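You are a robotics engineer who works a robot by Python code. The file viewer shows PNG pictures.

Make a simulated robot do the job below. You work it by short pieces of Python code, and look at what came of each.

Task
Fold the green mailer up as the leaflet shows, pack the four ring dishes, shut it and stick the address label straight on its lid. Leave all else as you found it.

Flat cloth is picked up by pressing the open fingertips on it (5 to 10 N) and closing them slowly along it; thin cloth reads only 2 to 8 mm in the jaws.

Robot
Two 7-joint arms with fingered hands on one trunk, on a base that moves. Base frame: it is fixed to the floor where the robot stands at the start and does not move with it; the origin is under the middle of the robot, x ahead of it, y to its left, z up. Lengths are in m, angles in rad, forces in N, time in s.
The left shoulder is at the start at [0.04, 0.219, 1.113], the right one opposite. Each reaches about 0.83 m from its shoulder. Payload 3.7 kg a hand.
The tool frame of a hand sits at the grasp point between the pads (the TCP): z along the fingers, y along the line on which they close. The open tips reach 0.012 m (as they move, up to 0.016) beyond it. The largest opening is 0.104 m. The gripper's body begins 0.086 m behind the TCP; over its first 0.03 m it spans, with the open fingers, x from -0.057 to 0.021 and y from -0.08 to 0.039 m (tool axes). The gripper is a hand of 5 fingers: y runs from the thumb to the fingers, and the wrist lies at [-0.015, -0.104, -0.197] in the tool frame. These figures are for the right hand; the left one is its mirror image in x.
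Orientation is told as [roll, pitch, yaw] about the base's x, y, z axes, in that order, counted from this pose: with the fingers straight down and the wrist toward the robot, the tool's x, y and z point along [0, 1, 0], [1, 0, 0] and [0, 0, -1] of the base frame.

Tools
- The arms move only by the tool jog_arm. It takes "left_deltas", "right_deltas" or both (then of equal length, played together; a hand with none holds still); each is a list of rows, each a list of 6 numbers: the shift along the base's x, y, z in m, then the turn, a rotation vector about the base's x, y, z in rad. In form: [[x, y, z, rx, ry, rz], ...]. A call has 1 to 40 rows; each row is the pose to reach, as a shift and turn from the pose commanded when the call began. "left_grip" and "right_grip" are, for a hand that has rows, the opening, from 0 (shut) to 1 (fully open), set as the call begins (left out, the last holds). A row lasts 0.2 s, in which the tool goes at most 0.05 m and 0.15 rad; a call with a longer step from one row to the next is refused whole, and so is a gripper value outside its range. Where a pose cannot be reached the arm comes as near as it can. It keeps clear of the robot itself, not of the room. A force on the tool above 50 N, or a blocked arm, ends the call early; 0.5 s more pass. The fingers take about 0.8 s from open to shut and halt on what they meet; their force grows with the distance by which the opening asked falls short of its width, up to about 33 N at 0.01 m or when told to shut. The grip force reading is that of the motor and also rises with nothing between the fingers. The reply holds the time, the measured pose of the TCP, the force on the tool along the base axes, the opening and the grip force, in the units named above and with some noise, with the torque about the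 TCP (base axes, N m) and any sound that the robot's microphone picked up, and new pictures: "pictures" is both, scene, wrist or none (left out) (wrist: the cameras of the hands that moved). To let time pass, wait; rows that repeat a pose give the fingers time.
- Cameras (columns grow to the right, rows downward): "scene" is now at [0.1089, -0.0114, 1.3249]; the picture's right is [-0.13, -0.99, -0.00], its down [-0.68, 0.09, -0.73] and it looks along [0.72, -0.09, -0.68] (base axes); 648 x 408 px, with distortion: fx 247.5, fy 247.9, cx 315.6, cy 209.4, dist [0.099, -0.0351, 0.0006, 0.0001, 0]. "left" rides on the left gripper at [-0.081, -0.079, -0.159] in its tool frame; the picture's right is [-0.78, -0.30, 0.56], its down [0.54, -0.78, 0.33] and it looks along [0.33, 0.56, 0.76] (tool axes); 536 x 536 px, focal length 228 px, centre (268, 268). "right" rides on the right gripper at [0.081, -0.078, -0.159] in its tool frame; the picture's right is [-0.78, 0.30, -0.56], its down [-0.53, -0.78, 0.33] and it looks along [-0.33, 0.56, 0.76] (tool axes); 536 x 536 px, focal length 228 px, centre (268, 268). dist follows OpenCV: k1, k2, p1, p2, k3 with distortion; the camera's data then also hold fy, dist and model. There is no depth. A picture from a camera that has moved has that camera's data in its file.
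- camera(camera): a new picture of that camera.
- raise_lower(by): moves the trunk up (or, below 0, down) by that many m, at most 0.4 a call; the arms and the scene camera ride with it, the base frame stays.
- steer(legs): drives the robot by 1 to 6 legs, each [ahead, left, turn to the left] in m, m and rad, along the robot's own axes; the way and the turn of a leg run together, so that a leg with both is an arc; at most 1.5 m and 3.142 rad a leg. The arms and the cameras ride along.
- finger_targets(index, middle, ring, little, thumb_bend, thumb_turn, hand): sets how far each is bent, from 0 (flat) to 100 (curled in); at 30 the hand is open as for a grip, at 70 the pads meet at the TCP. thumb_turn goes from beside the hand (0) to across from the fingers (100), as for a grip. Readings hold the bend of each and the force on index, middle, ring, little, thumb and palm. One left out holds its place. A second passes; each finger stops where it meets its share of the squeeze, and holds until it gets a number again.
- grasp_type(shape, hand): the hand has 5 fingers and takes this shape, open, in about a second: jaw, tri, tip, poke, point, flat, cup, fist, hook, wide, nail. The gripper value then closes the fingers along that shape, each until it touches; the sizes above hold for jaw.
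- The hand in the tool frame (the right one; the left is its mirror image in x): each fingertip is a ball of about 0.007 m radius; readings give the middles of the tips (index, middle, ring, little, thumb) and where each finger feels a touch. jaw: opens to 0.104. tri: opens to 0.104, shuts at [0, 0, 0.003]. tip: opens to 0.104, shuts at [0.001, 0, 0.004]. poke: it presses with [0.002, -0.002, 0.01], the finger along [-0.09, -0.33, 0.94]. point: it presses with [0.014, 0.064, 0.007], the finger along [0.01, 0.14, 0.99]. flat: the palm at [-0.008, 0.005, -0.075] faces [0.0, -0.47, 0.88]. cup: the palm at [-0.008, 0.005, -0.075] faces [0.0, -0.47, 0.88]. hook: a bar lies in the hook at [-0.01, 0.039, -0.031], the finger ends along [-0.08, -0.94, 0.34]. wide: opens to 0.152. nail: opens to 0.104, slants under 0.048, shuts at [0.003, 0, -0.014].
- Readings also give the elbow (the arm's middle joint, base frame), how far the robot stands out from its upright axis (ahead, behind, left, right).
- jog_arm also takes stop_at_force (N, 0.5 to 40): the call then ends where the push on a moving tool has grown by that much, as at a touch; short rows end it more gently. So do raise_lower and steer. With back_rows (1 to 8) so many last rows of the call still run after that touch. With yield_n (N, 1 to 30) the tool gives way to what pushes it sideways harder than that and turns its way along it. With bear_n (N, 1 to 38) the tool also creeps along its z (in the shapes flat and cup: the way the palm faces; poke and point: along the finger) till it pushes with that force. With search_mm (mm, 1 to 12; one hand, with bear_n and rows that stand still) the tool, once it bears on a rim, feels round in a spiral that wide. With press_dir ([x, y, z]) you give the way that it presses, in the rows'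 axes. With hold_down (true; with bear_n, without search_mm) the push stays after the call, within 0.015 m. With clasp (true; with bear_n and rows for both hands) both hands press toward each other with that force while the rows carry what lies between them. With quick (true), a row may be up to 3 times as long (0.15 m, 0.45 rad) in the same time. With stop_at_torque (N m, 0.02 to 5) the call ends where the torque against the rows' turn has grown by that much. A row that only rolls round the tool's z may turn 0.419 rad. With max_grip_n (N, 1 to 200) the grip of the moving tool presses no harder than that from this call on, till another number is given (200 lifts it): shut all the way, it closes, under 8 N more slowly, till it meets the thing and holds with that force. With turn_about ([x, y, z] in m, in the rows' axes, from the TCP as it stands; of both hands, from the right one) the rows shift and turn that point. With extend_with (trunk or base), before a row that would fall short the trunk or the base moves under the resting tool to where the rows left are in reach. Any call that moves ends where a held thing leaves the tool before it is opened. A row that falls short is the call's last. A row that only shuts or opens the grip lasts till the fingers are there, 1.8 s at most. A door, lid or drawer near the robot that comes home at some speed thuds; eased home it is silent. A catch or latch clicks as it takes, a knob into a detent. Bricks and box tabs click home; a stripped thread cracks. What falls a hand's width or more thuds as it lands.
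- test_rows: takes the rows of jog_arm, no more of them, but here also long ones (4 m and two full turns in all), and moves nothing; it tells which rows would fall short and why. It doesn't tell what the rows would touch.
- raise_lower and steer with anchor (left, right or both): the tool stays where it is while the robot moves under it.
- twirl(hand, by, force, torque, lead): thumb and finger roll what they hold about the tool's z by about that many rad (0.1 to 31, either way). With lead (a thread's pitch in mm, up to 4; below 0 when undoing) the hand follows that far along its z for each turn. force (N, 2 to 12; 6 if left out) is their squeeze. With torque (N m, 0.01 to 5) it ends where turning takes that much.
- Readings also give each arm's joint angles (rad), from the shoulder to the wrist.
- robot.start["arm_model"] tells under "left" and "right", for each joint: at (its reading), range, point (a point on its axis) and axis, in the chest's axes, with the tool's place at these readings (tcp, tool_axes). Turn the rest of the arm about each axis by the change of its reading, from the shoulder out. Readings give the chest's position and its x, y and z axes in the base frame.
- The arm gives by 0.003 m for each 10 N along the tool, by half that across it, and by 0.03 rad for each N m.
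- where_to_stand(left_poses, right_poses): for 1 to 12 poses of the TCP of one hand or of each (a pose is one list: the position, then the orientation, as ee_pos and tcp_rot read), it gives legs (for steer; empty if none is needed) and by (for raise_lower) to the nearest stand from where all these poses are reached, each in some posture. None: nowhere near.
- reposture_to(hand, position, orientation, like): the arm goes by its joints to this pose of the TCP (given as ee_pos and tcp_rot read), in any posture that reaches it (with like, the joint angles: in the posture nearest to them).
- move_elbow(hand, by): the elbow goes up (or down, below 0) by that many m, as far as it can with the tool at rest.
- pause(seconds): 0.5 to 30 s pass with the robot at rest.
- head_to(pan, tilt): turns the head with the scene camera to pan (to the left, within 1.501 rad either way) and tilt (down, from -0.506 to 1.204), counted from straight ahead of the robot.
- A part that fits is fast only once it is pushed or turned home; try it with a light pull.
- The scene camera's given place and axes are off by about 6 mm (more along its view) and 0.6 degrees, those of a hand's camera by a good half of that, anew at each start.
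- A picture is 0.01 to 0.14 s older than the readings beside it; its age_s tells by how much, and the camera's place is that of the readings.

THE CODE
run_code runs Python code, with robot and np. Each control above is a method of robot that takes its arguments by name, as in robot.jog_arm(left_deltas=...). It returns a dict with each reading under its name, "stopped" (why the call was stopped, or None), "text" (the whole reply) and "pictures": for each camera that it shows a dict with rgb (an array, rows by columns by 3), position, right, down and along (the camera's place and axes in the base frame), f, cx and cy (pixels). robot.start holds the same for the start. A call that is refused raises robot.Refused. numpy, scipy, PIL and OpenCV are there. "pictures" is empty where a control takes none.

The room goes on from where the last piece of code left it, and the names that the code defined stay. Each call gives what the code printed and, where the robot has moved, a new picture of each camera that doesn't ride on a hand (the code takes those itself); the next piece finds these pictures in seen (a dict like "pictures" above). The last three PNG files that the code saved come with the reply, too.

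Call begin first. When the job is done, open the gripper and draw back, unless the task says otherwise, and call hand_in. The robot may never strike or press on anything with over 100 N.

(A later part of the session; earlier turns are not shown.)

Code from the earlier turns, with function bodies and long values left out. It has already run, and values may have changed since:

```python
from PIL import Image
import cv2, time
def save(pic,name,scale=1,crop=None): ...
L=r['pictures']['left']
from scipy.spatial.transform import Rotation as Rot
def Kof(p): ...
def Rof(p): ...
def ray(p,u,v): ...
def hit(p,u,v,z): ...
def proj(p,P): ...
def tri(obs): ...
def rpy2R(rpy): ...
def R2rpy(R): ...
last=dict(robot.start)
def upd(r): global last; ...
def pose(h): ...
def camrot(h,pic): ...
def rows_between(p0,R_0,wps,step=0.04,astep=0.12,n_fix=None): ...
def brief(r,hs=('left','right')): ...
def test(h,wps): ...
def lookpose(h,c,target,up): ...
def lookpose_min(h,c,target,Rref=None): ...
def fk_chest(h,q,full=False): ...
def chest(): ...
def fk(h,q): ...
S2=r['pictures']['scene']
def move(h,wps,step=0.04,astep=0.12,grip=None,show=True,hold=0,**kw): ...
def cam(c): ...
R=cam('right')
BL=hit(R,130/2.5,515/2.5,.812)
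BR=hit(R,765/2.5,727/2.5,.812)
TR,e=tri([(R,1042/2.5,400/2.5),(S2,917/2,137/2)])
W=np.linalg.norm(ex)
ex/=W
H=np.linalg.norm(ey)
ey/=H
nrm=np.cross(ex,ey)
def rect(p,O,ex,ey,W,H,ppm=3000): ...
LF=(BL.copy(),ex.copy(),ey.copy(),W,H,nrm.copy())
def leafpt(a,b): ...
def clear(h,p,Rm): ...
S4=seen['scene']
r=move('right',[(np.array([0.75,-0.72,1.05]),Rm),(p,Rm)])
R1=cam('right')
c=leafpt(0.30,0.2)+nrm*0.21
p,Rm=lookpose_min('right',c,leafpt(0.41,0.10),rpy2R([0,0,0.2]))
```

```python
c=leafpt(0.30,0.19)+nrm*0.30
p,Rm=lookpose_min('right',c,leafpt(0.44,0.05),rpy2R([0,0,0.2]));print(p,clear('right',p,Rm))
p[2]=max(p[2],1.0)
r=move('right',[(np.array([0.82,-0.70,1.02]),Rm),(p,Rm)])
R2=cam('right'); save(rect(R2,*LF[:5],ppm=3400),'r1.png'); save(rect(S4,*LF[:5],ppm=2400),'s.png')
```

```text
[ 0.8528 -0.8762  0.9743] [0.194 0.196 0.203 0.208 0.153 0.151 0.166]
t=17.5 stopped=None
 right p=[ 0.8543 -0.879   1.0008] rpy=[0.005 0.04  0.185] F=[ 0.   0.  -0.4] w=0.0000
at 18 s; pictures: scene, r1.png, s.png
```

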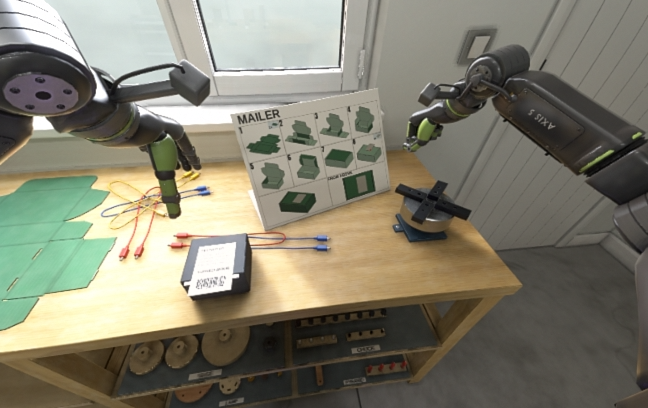

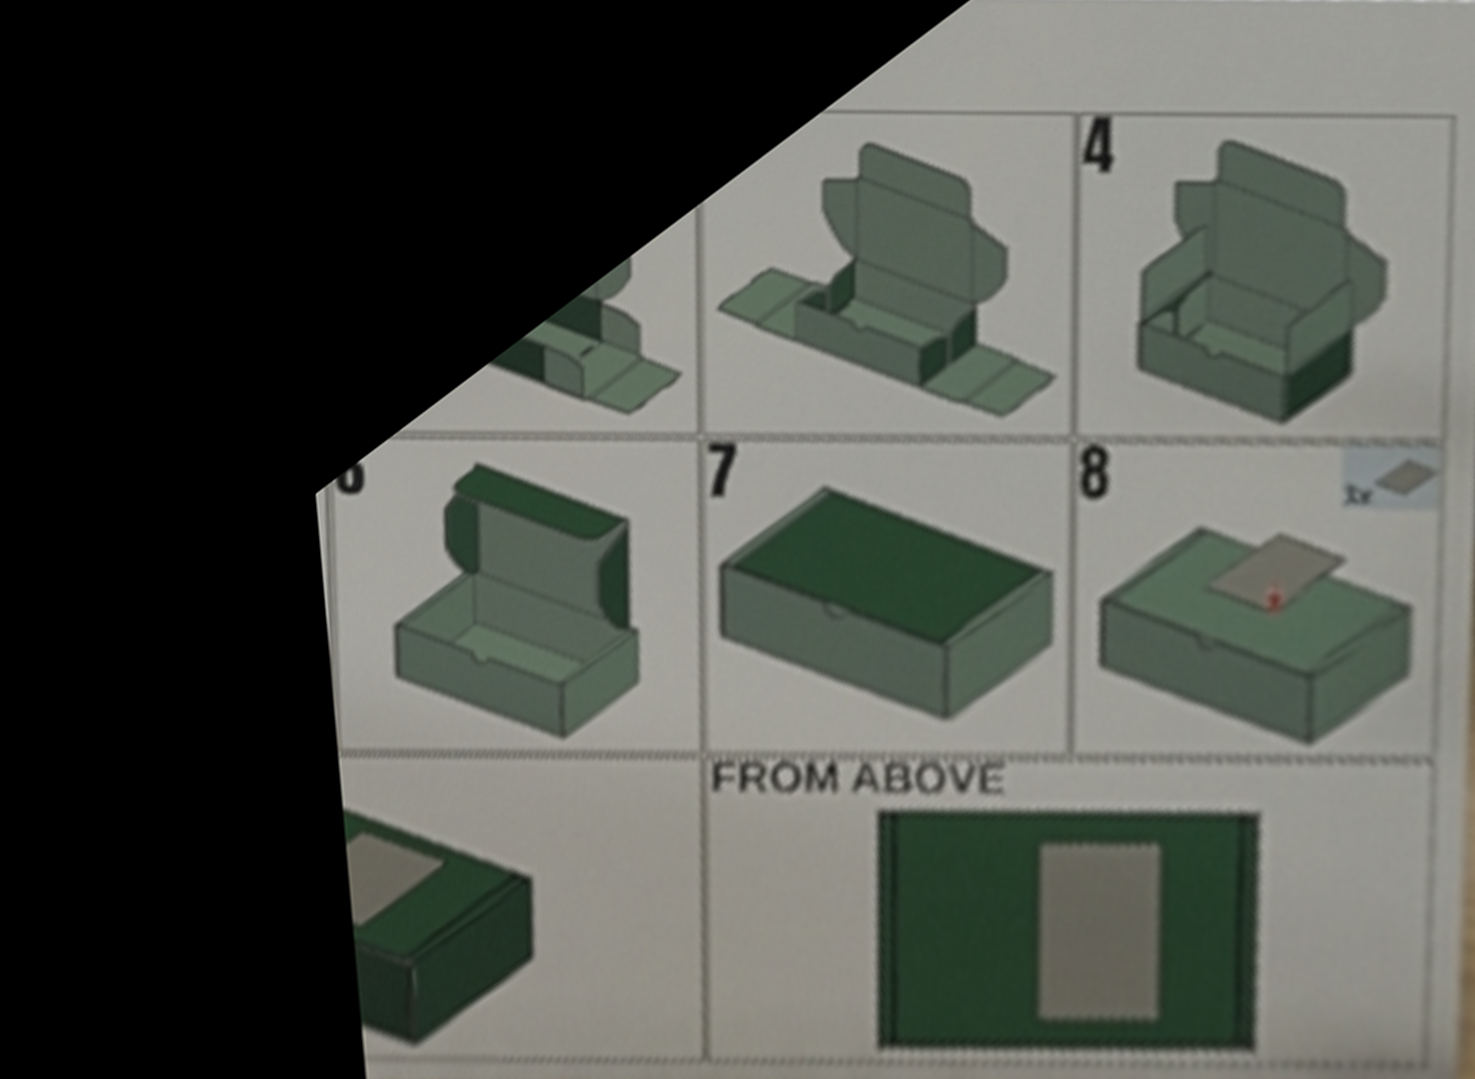

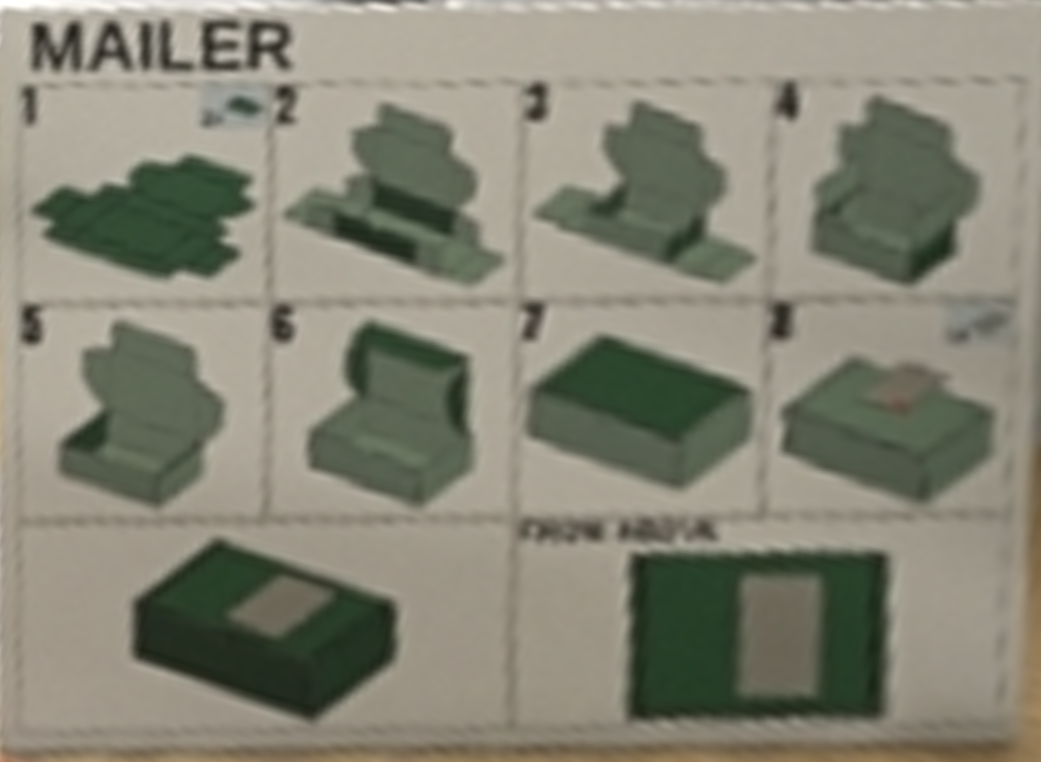

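```python
print(hit(S4,213,268,0.87), tri([(S2,672/2,466/2),(S4,188,296)]), tri([(S2,738/2,457/2),(S4,232,288)]))
r=move('right',[(np.array([0.72,-0.75,1.06]),rpy2R([0,0,0])),(np.array([0.62,-0.62,1.02]),rpy2R([0,0,0.5]))])
R3=cam('right'); save(R3,'r1.png',2); L3=cam('left'); save(L3,'l1.png',2)
```

```text
[ 0.6714 -0.383   0.87  ] (array([ 0.6026, -0.3569,  0.8906]), [0.0015, 0.0015]) (array([ 0.6054, -0.4354,  0.8933]), [0.001, 0.001])
t=20.5 stopped=None
 right p=[ 0.6194 -0.6171  1.0192] rpy=[ 0.003 -0.005  0.507] F=[-0.7 -0.6  0.2] w=0.0000
at 21 s; pictures: scene, r1.png, l1.png
```

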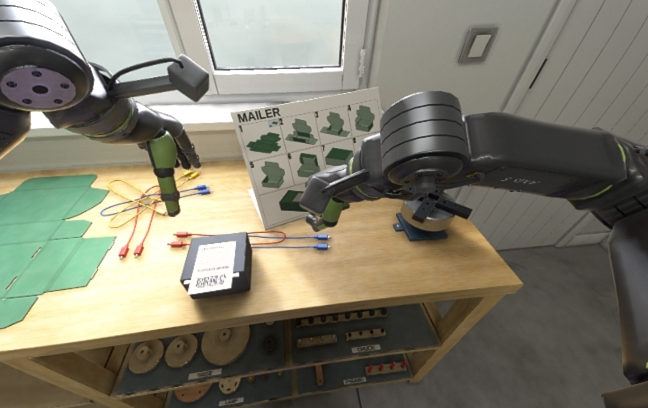

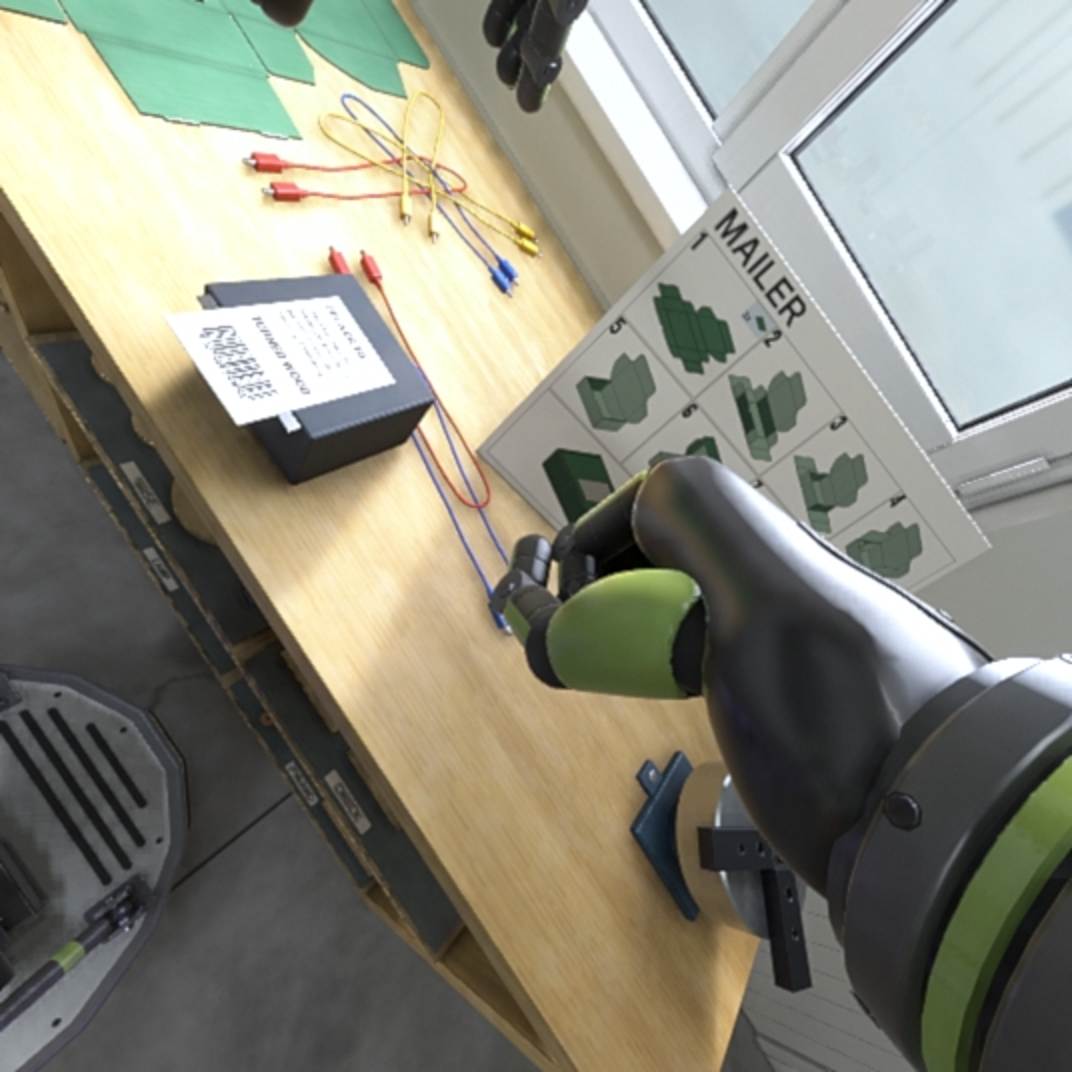

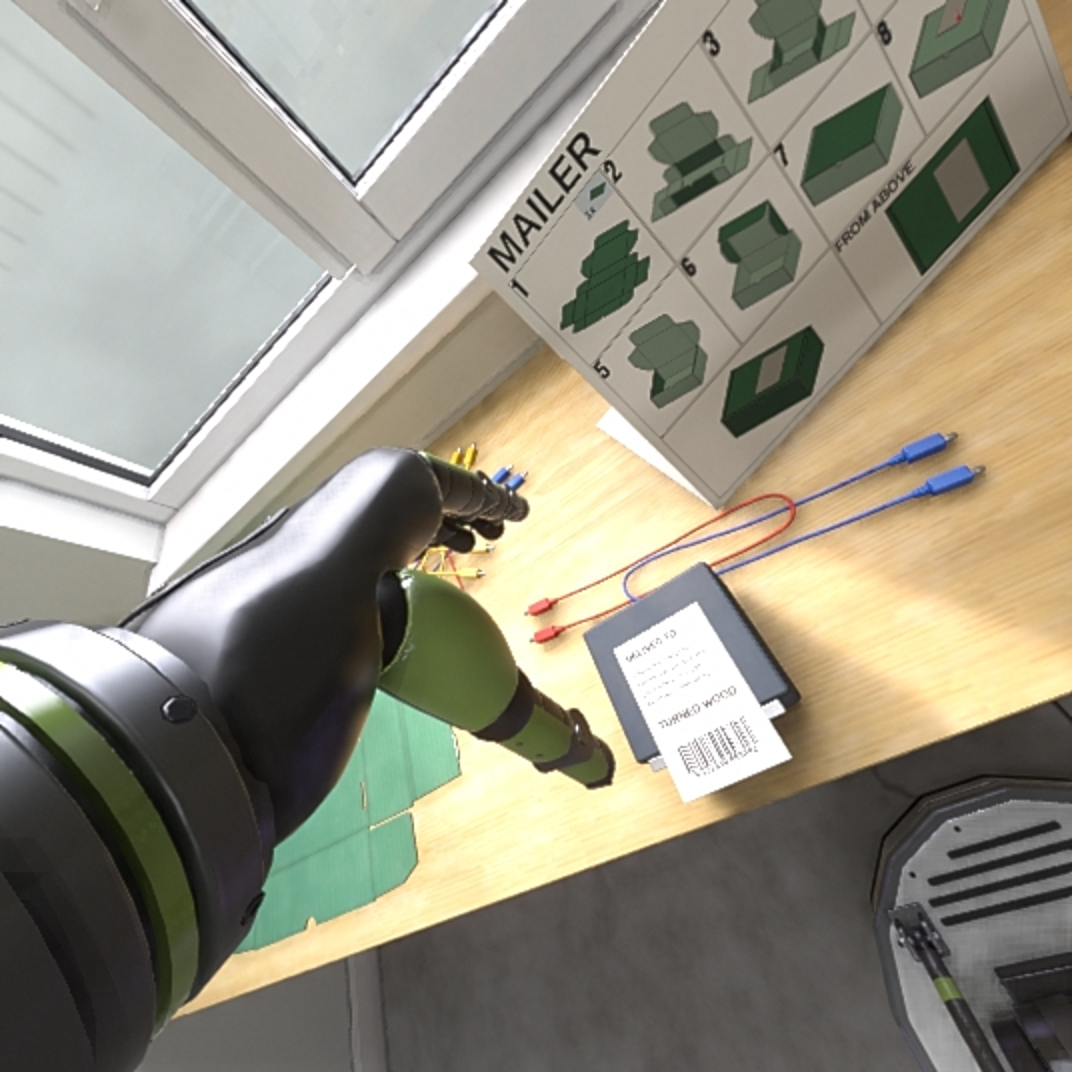

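```python
print([tri([(L3,a/2,b/2),(R3,c/2,d/2)]) for (a,b),(c,d) in [((685,803),(165,316)),((791,757),(238,425)),((697,602),(396,381)),((613,650),(338,296))]])
r=move('right',[(np.array([0.68,-0.78,1.08]),rpy2R([0,0,0]))])
upd(robot.grasp_type(shape='jaw',hand='right'))
r=upd(robot.steer(legs=[[0.0,0.72,-0.01]])); brief(r); print(r['robot x, y, heading'])
r=upd(robot.head_to(pan=0,tilt=0.8))
S5=r['pictures']['scene']; save(S5,'s.png',2)
R4=cam('right'); save(R4,'r1.png',2); L4=cam('left'); save(L4,'l1.png',2)
```

```text
[(array([ 0.6071, -0.3577,  0.8876]), [0.0018, 0.0018]), (array([ 0.6101, -0.4335,  0.882 ]), [0.0019, 0.0019]), (array([ 0.7258, -0.4319,  0.8882]), [0.0006, 0.0006]), (array([ 0.7238, -0.3533,  0.8875]), [0.0008, 0.0008])]
t=22.4 stopped=None
 right p=[ 0.6819 -0.7826  1.0803] rpy=[ 0.002  0.001 -0.005] F=[-0.1  1.   0.7] w=0.0000
t=27.7 stopped=None
 left p=[0.6846 0.3096 1.0843] rpy=[ 0.     0.001 -0.005] F=[-0.6  0.1  0.5] w=0.1036
 right p=[ 0.6778 -0.072   1.0807] rpy=[ 0.002  0.003 -0.014] F=[-0.6 -0.5  0.2] w=0.0975
[0.2303, 0.1642, -0.0]
at 31 s; pictures: scene, s.png, r1.png, l1.png
```

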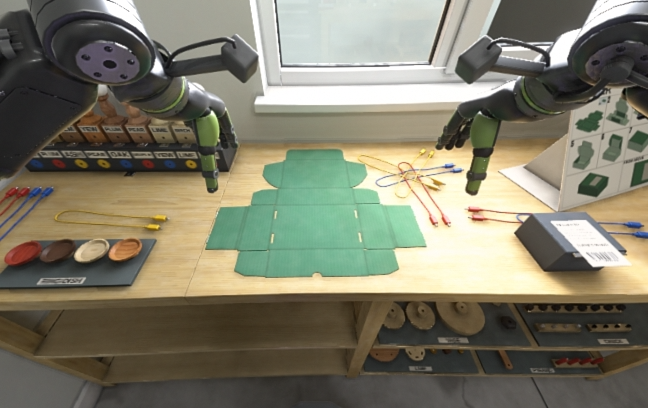

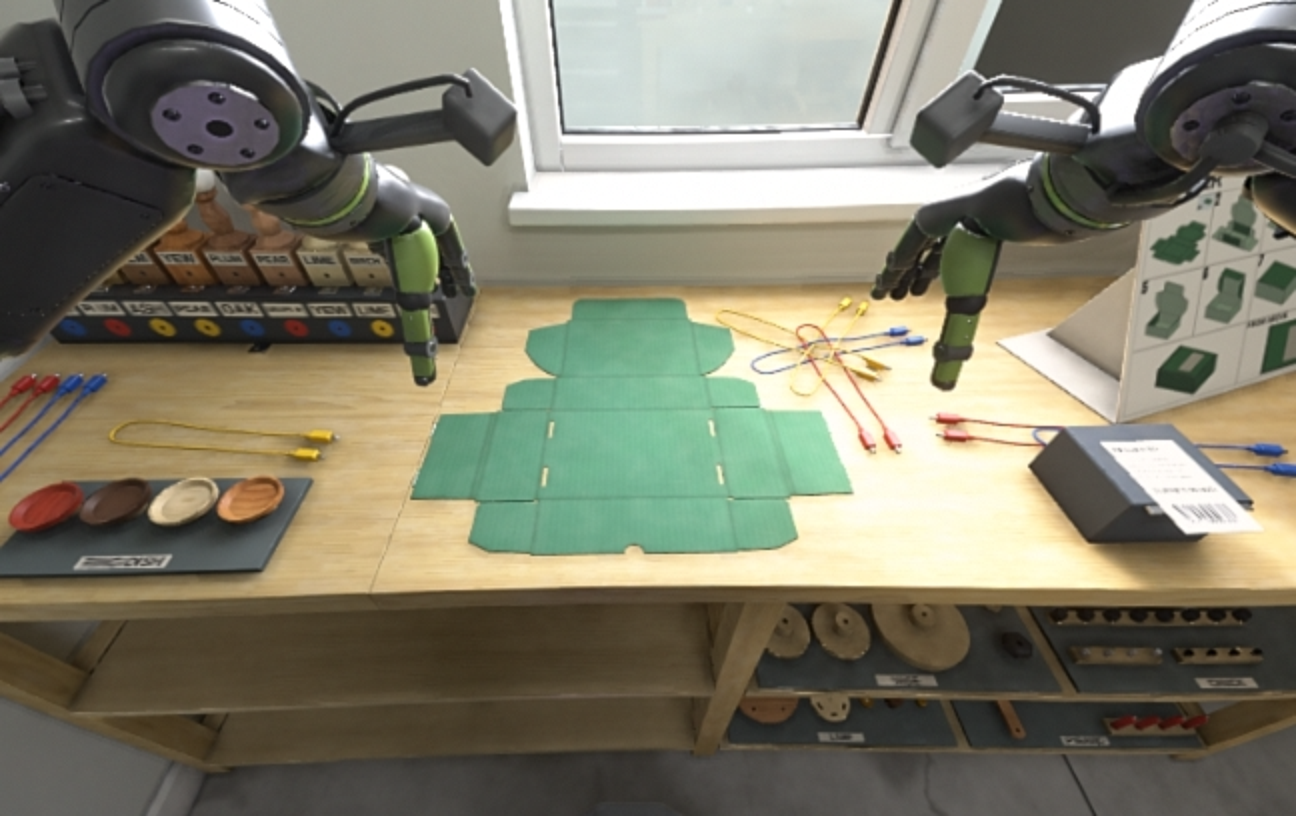

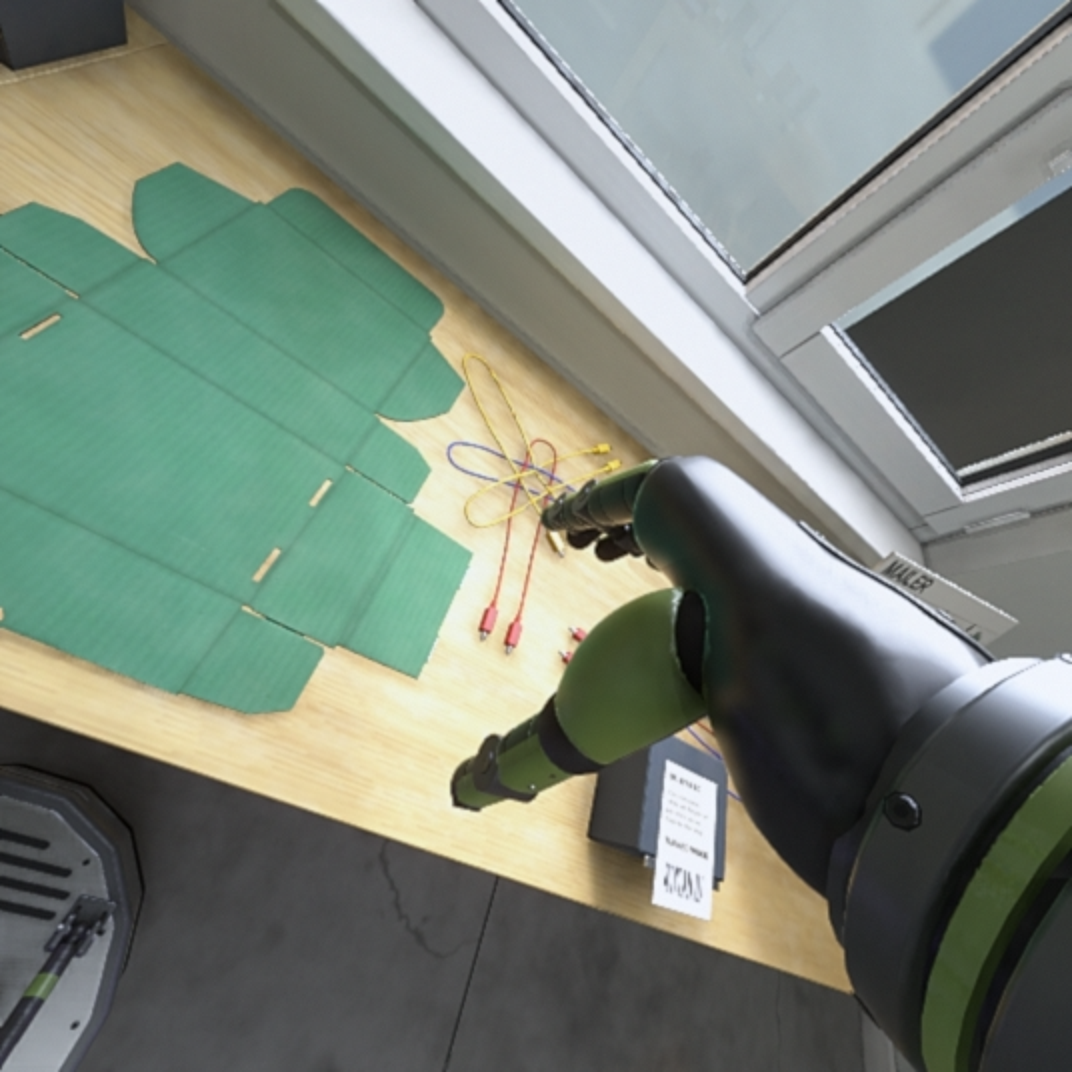

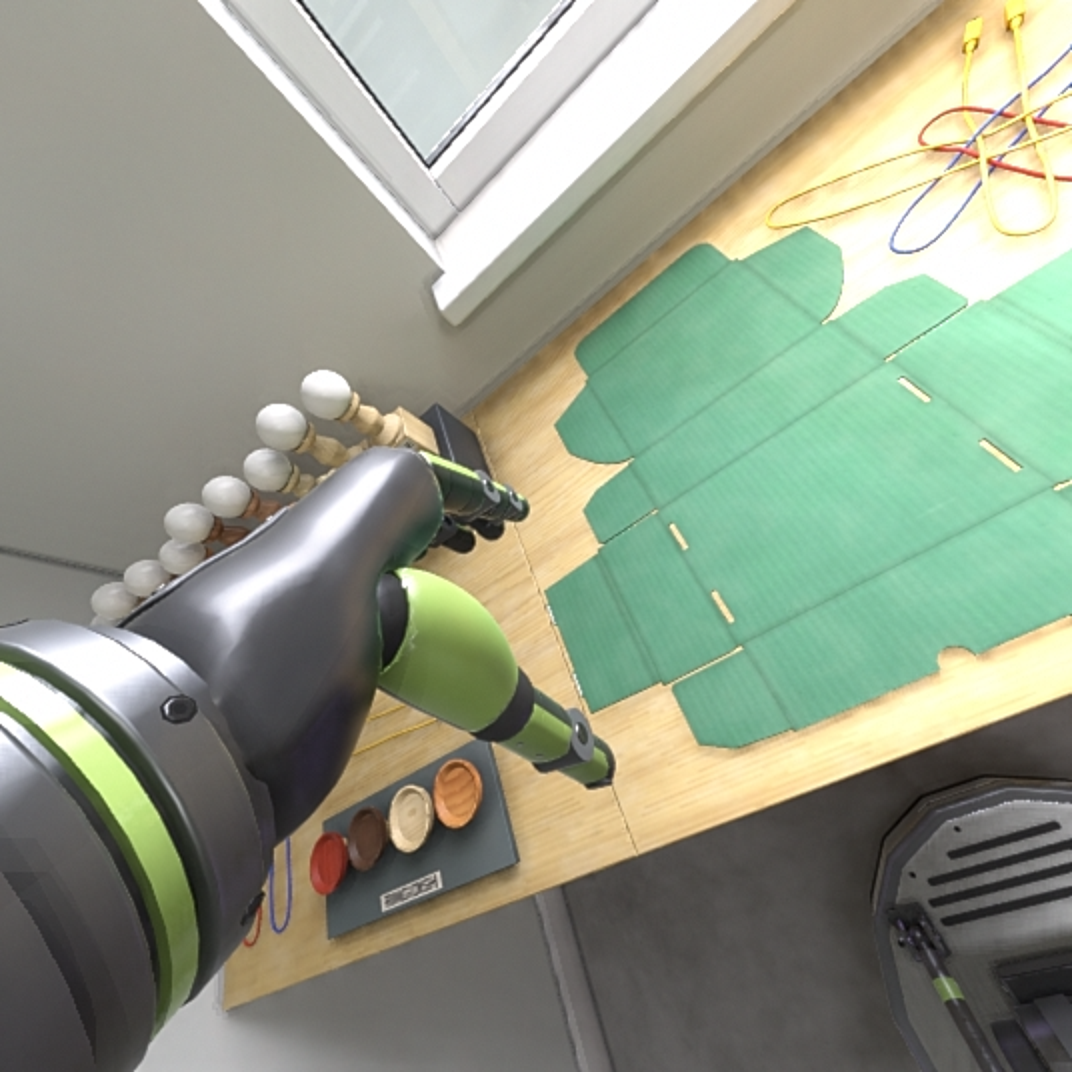

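```python
from PIL import ImageDraw
def top(p,z,x0=0.55,x1=1.2,y0=-0.16,y1=0.5,ppm=2000,grid=0.05):
    a=rect(p,np.array([x0,y1,z]),np.array([0,-1.,0]),np.array([1.,0,0]),y1-y0,x1-x0,ppm)
    im=Image.fromarray(a);d=ImageDraw.Draw(im)
    if grid:
        for x in np.arange(np.ceil(x0/grid)*grid,x1,grid):
            v=(x1-x)*ppm
            d.text((2,v),'%.2f'%x,fill=(255,0,0))
            for y in np.arange(np.ceil(y0/grid)*grid,y1,grid):
                u=(y1-y)*ppm; d.line([u-4,v,u+4,v],fill=(255,0,0));d.line([u,v-4,u,v+4],fill=(255,0,0))
        for y in np.arange(np.ceil(y0/grid)*grid,y1,grid): d.text(((y1-y)*ppm,2),'%.2f'%y,fill=(255,0,0))
    return np.array(im)
for (a,b,c) in [((713,428),(914,389),(320,493)),((720,475),(1001,455),(266,565)),((551,429),(679,536),(41,326))]:
    print(tri([(S5,a[0]/2,a[1]/2),(L4,b[0]/2,b[1]/2),(R4,c[0]/2,c[1]/2)]),tri([(L4,b[0]/2,b[1]/2),(R4,c[0]/2,c[1]/2)]))
save(top(S5,0.815),'s.png');save(top(L4,0.815),'l1.png');save(top(R4,0.815),'r1.png')
```

```text
(array([0.8156, 0.0458, 0.8135]), [0.0008, 0.0051, 0.0049]) (array([0.8154, 0.0462, 0.8141]), [0.005, 0.005])
(array([0.7321, 0.0459, 0.8146]), [0.0009, 0.0056, 0.0048]) (array([0.7317, 0.0462, 0.8174]), [0.0052, 0.0052])
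(array([0.8123, 0.2725, 0.8178]), [0.002, 0.0042, 0.0023]) (array([0.8101, 0.2699, 0.8241]), [0.0029, 0.0029])
at 31 s; pictures: s.png, l1.png, r1.png
```

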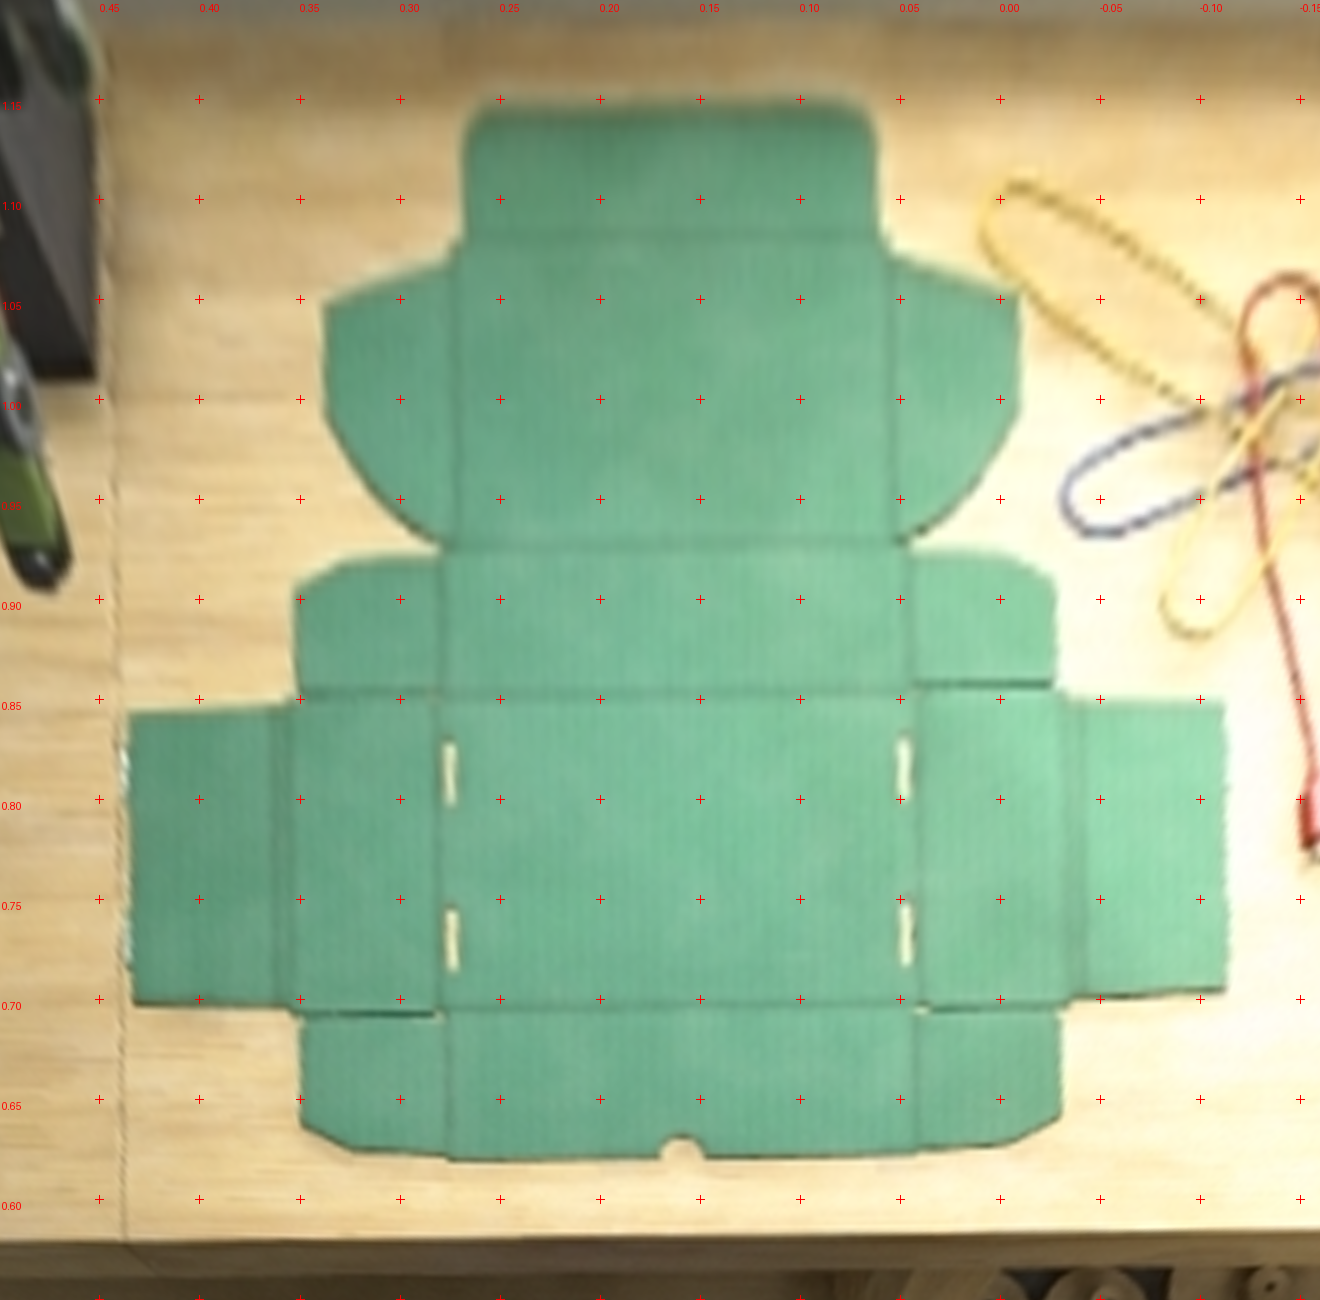

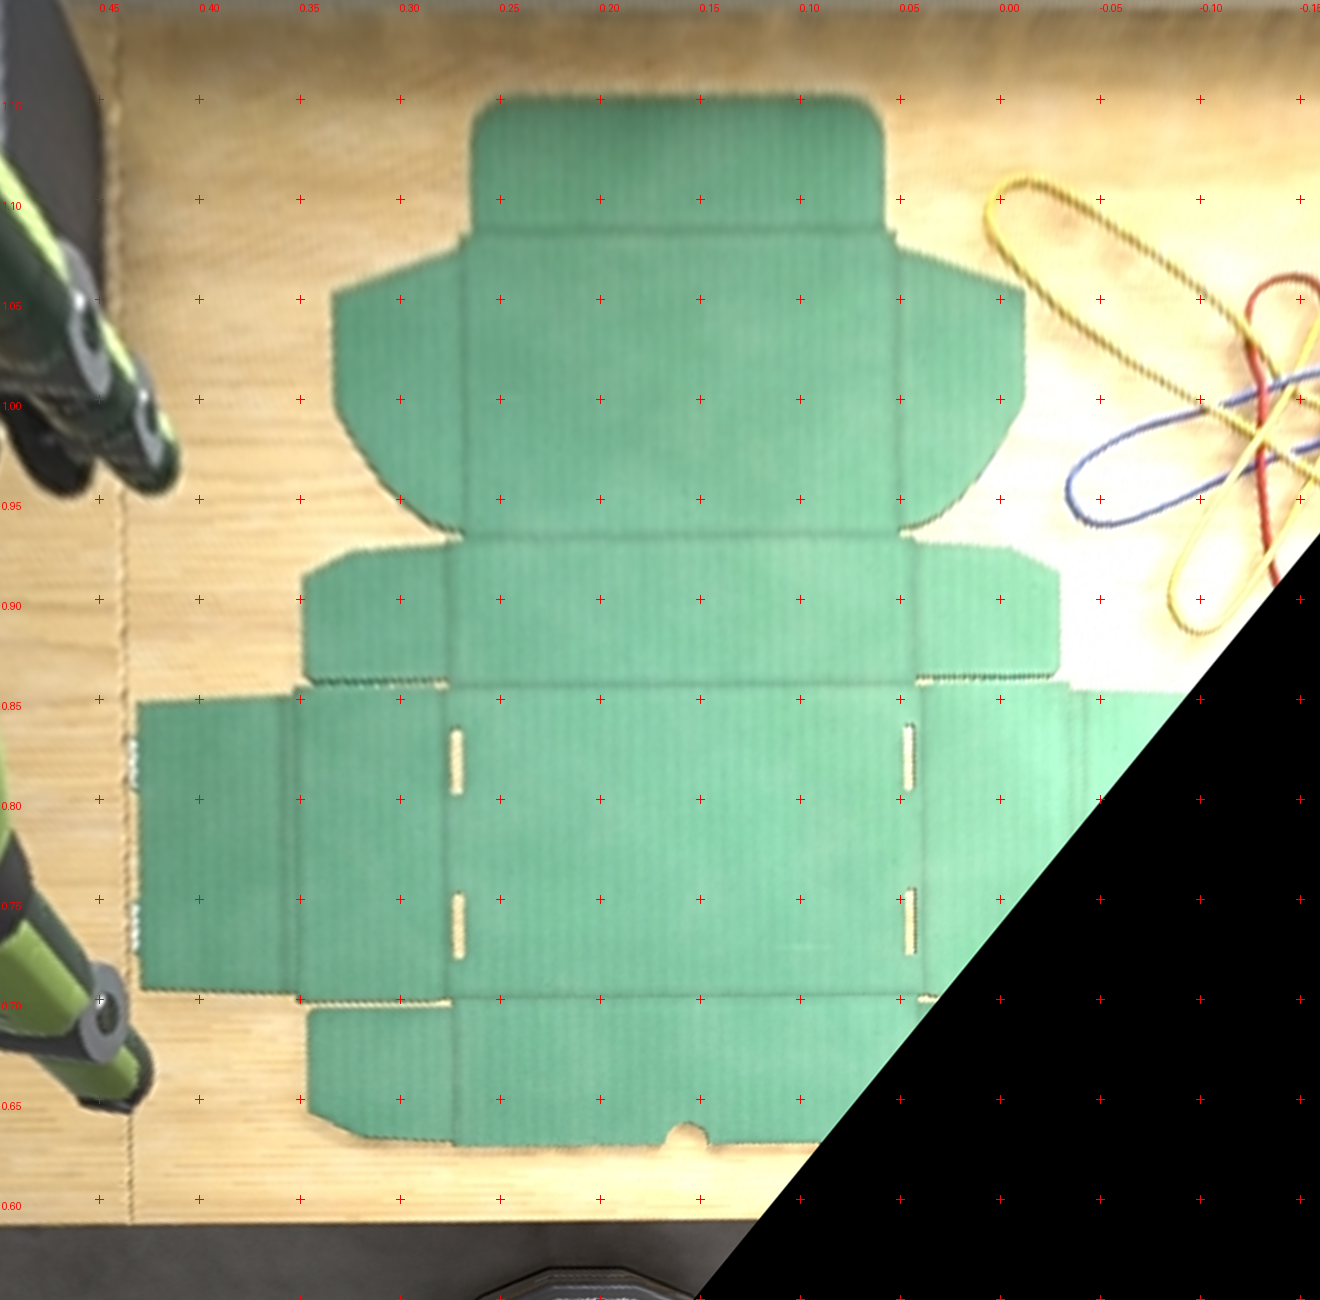

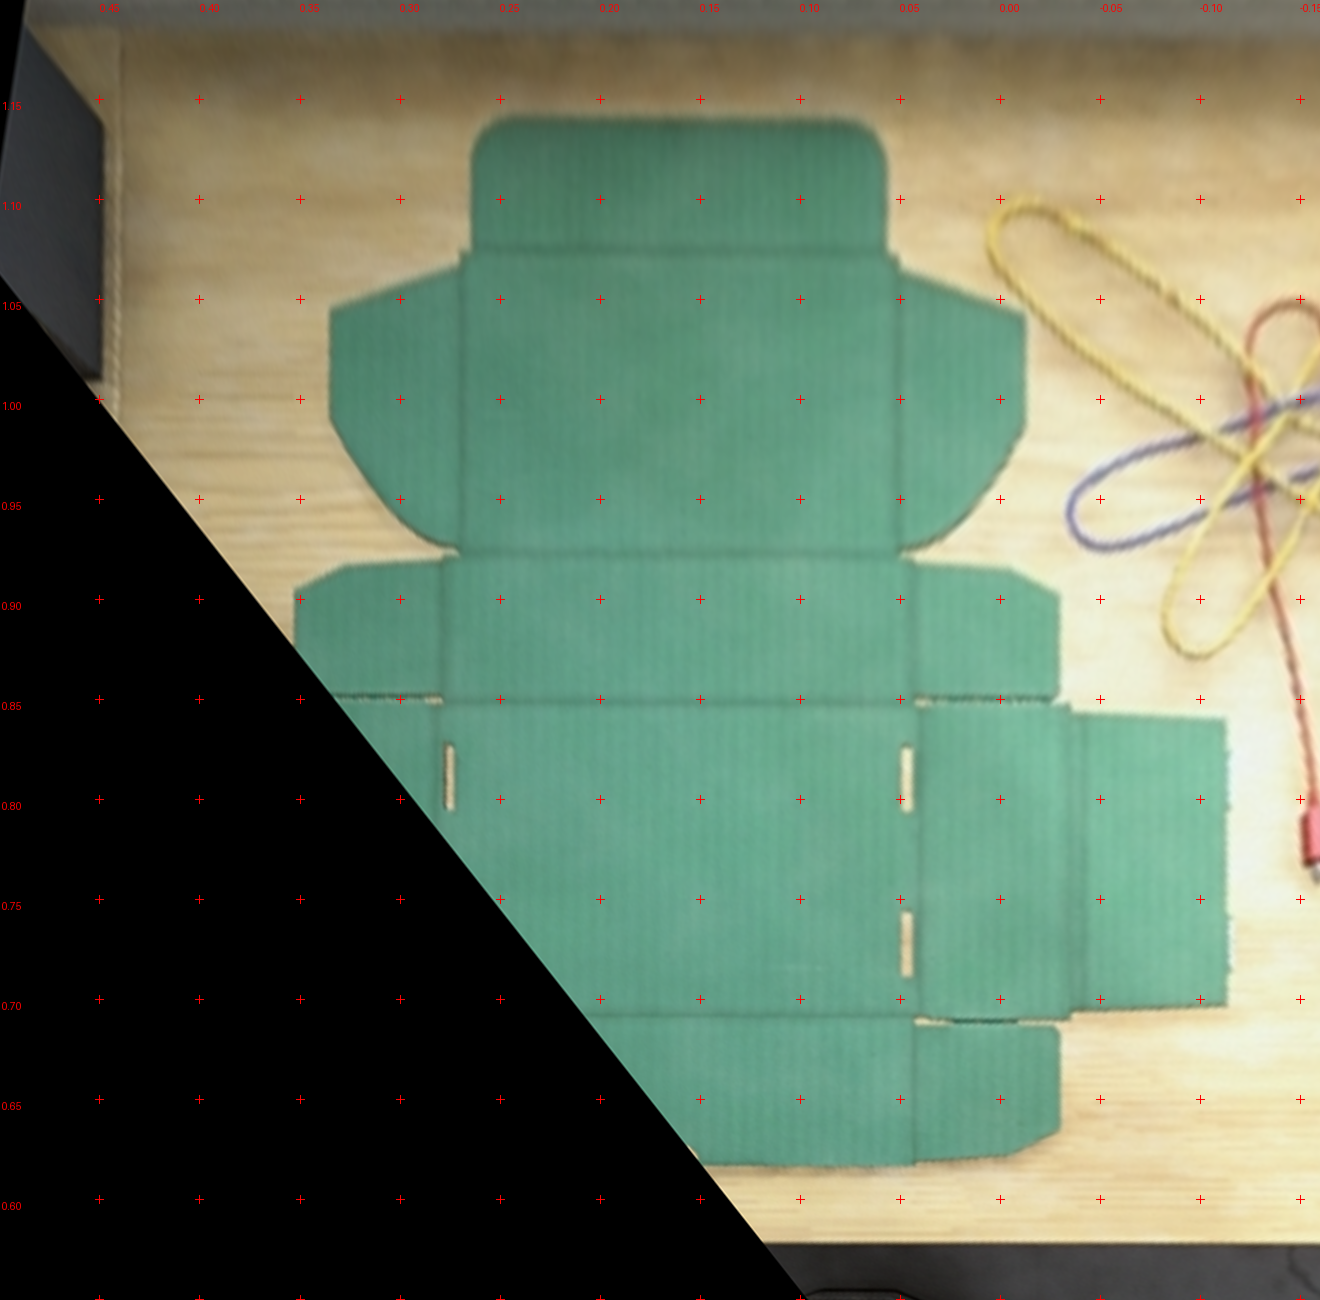

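```python
CMD={h:pose(h) for h in ('left','right')}
def sync(h=None):
    for k in ([h] if h else ('left','right')): CMD[k]=pose(k)
def P(x,y,z,r=0,p=0,yw=0): return (np.array([x,y,z],float),rpy2R([r,p,yw]))
def interp(p0,R_0,wps,ns):
    rows=[];pp,RR=p0,R_0
    for (p,Rm),n in zip(wps,ns):
        rv=Rot.from_matrix(Rm@RR.T).as_rotvec()
        for i in range(1,n+1):
            q=pp+(p-pp)*i/n; Q=Rot.from_rotvec(rv*i/n).as_matrix()@RR
            rows.append([float(x) for x in list(q-p0)+list(Rot.from_matrix(Q@R_0.T).as_rotvec())])
        pp,RR=p,Rm
    return rows
def counts(p0,R_0,wps,step,astep):
    ns=[];pp,RR=p0,R_0
    for (p,Rm) in wps:
        rv=Rot.from_matrix(Rm@RR.T).as_rotvec()
        ns.append(max(1,int(np.ceil(max(np.linalg.norm(p-pp)/step,np.linalg.norm(rv)/astep)-1e-6)))); pp,RR=p,Rm
    return np.array(ns)
def mv(left=None,right=None,step=0.04,astep=0.12,lg=None,rg=None,hold=0,show=True,**kw):
    W={}
    if left is not None: W['left']=[left] if isinstance(left,tuple) else left
    if right is not None: W['right']=[right] if isinstance(right,tuple) else right
    ns=np.max([counts(*CMD[h],W[h],step,astep) for h in W],axis=0)
    a={}
    for h in W:
        rows=interp(*CMD[h],W[h],ns); rows+=[rows[-1]]*hold
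        assert len(rows)<=40,len(rows)
        a[h+'_deltas']=rows
    if lg is not None: a['left_grip']=lg
    if rg is not None: a['right_grip']=rg
    r=upd(robot.jog_arm(**a,**kw))
    for h in W:
        p,Rm=pose(h); e=p-W[h][-1][0]; ea=np.linalg.norm(Rot.from_matrix(Rm@W[h][-1][1].T).as_rotvec())
        if r['stopped'] or 'bear_n' in kw or 'yield_n' in kw: sync(h)
        elif np.linalg.norm(e)>0.008 or ea>0.05: print('!! off',h,e,round(ea,3)); sync(h)
        else: CMD[h]=(W[h][-1][0].copy(),W[h][-1][1].copy())
    if show: brief(r,tuple(W))
    extra=[l for l in r['text'].split('\n') if not (l.startswith(('t:','left_','right_','trunk travel','robot x','stands out','chest ','head pan')))]
    if extra: print('   >>',extra)
    return r
def tst(h,wps):
    if isinstance(wps,tuple): wps=[wps]
    rows=rows_between(*CMD[h],wps,step=0.05,astep=0.15)
    if len(rows)>40: rows=rows_between(*CMD[h],wps,step=0.15,astep=0.4)
    r=robot.test_rows(**{h+'_deltas':rows}); print(r['text'].split('\n')[0])
VIEWS={'left':[L4],'right':[R4],'scene':[S5]}
seq=[(P(0.70,0.42,0.98,0,0,-0.3),P(0.70,-0.04,0.98,0,0,0.3)),
     (P(0.72,0.36,0.96,0,0.3,-0.8),P(0.72,0.0,0.96,0,0.3,0.8)),
     (P(0.78,0.38,0.98,0,0.3,0.2),P(0.78,-0.04,0.98,0,0.3,-0.2))]
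for l,rr in seq:
    tst('left',l);tst('right',rr)
```

```text
every row is in reach
every row is in reach
every row is in reach
every row is in reach
every row is in reach
every row is in reach
at 34 s; pictures: scene
```

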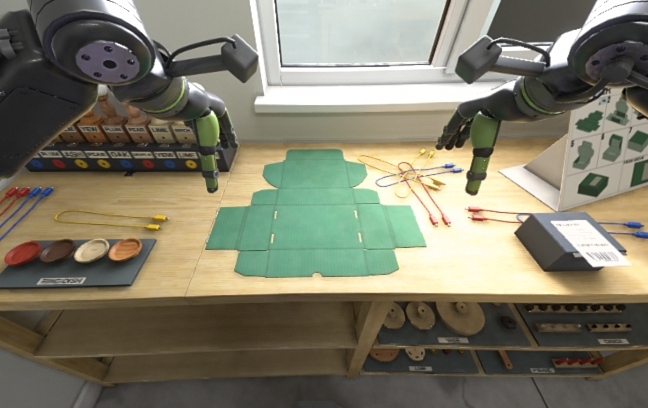

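```python
for l,rr in seq:
    mv(left=l,right=rr,hold=2)
    VIEWS['left'].append(cam('left'));VIEWS['right'].append(cam('right'))
save(np.vstack([np.hstack([v['rgb'] for v in VIEWS['left'][1:]]),np.hstack([v['rgb'] for v in VIEWS['right'][1:]])]),'m.png')
```

```text
t=38.2 stopped=None
 left p=[0.6974 0.4204 0.9814] rpy=[ 0.002 -0.001 -0.303] F=[-0.1  0.4 -0.2] w=0.1037
 right p=[ 0.6998 -0.0414  0.9808] rpy=[-0.004  0.001  0.296] F=[0.3 0.1 0.4] w=0.0975
   >> ["left joints allow a turn about the tool's z of: [3.316, -2.793]", "right joints allow a turn about the tool's z of: [5.76, -0.349]"]
t=41.0 stopped=None
 left p=[0.7177 0.3581 0.9601] rpy=[-0.003  0.302 -0.802] F=[-0.6 -0.7  1.5] w=0.1037
 right p=[ 0.7204 -0.0032  0.9608] rpy=[-0.001  0.302  0.792] F=[ 0.4  0.1 -0.2] w=0.0975
   >> ["left joints allow a turn about the tool's z of: [1.571, -2.967]", "right joints allow a turn about the tool's z of: [2.793, 0.0]"]
t=44.2 stopped=None
 left p=[0.7785 0.3784 0.9816] rpy=[-0.003  0.304  0.201] F=[0.4 0.5 0.5] w=0.1037
 right p=[ 0.7807 -0.0411  0.9804] rpy=[ 0.001  0.306 -0.198] F=[ 0.1  0.2 -0.9] w=0.0975
   >> ["left joints allow a turn about the tool's z of: [1.92, -1.571]", "right joints allow a turn about the tool's z of: [1.571, -0.698]"]
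at 45 s; pictures: scene, m.png
```

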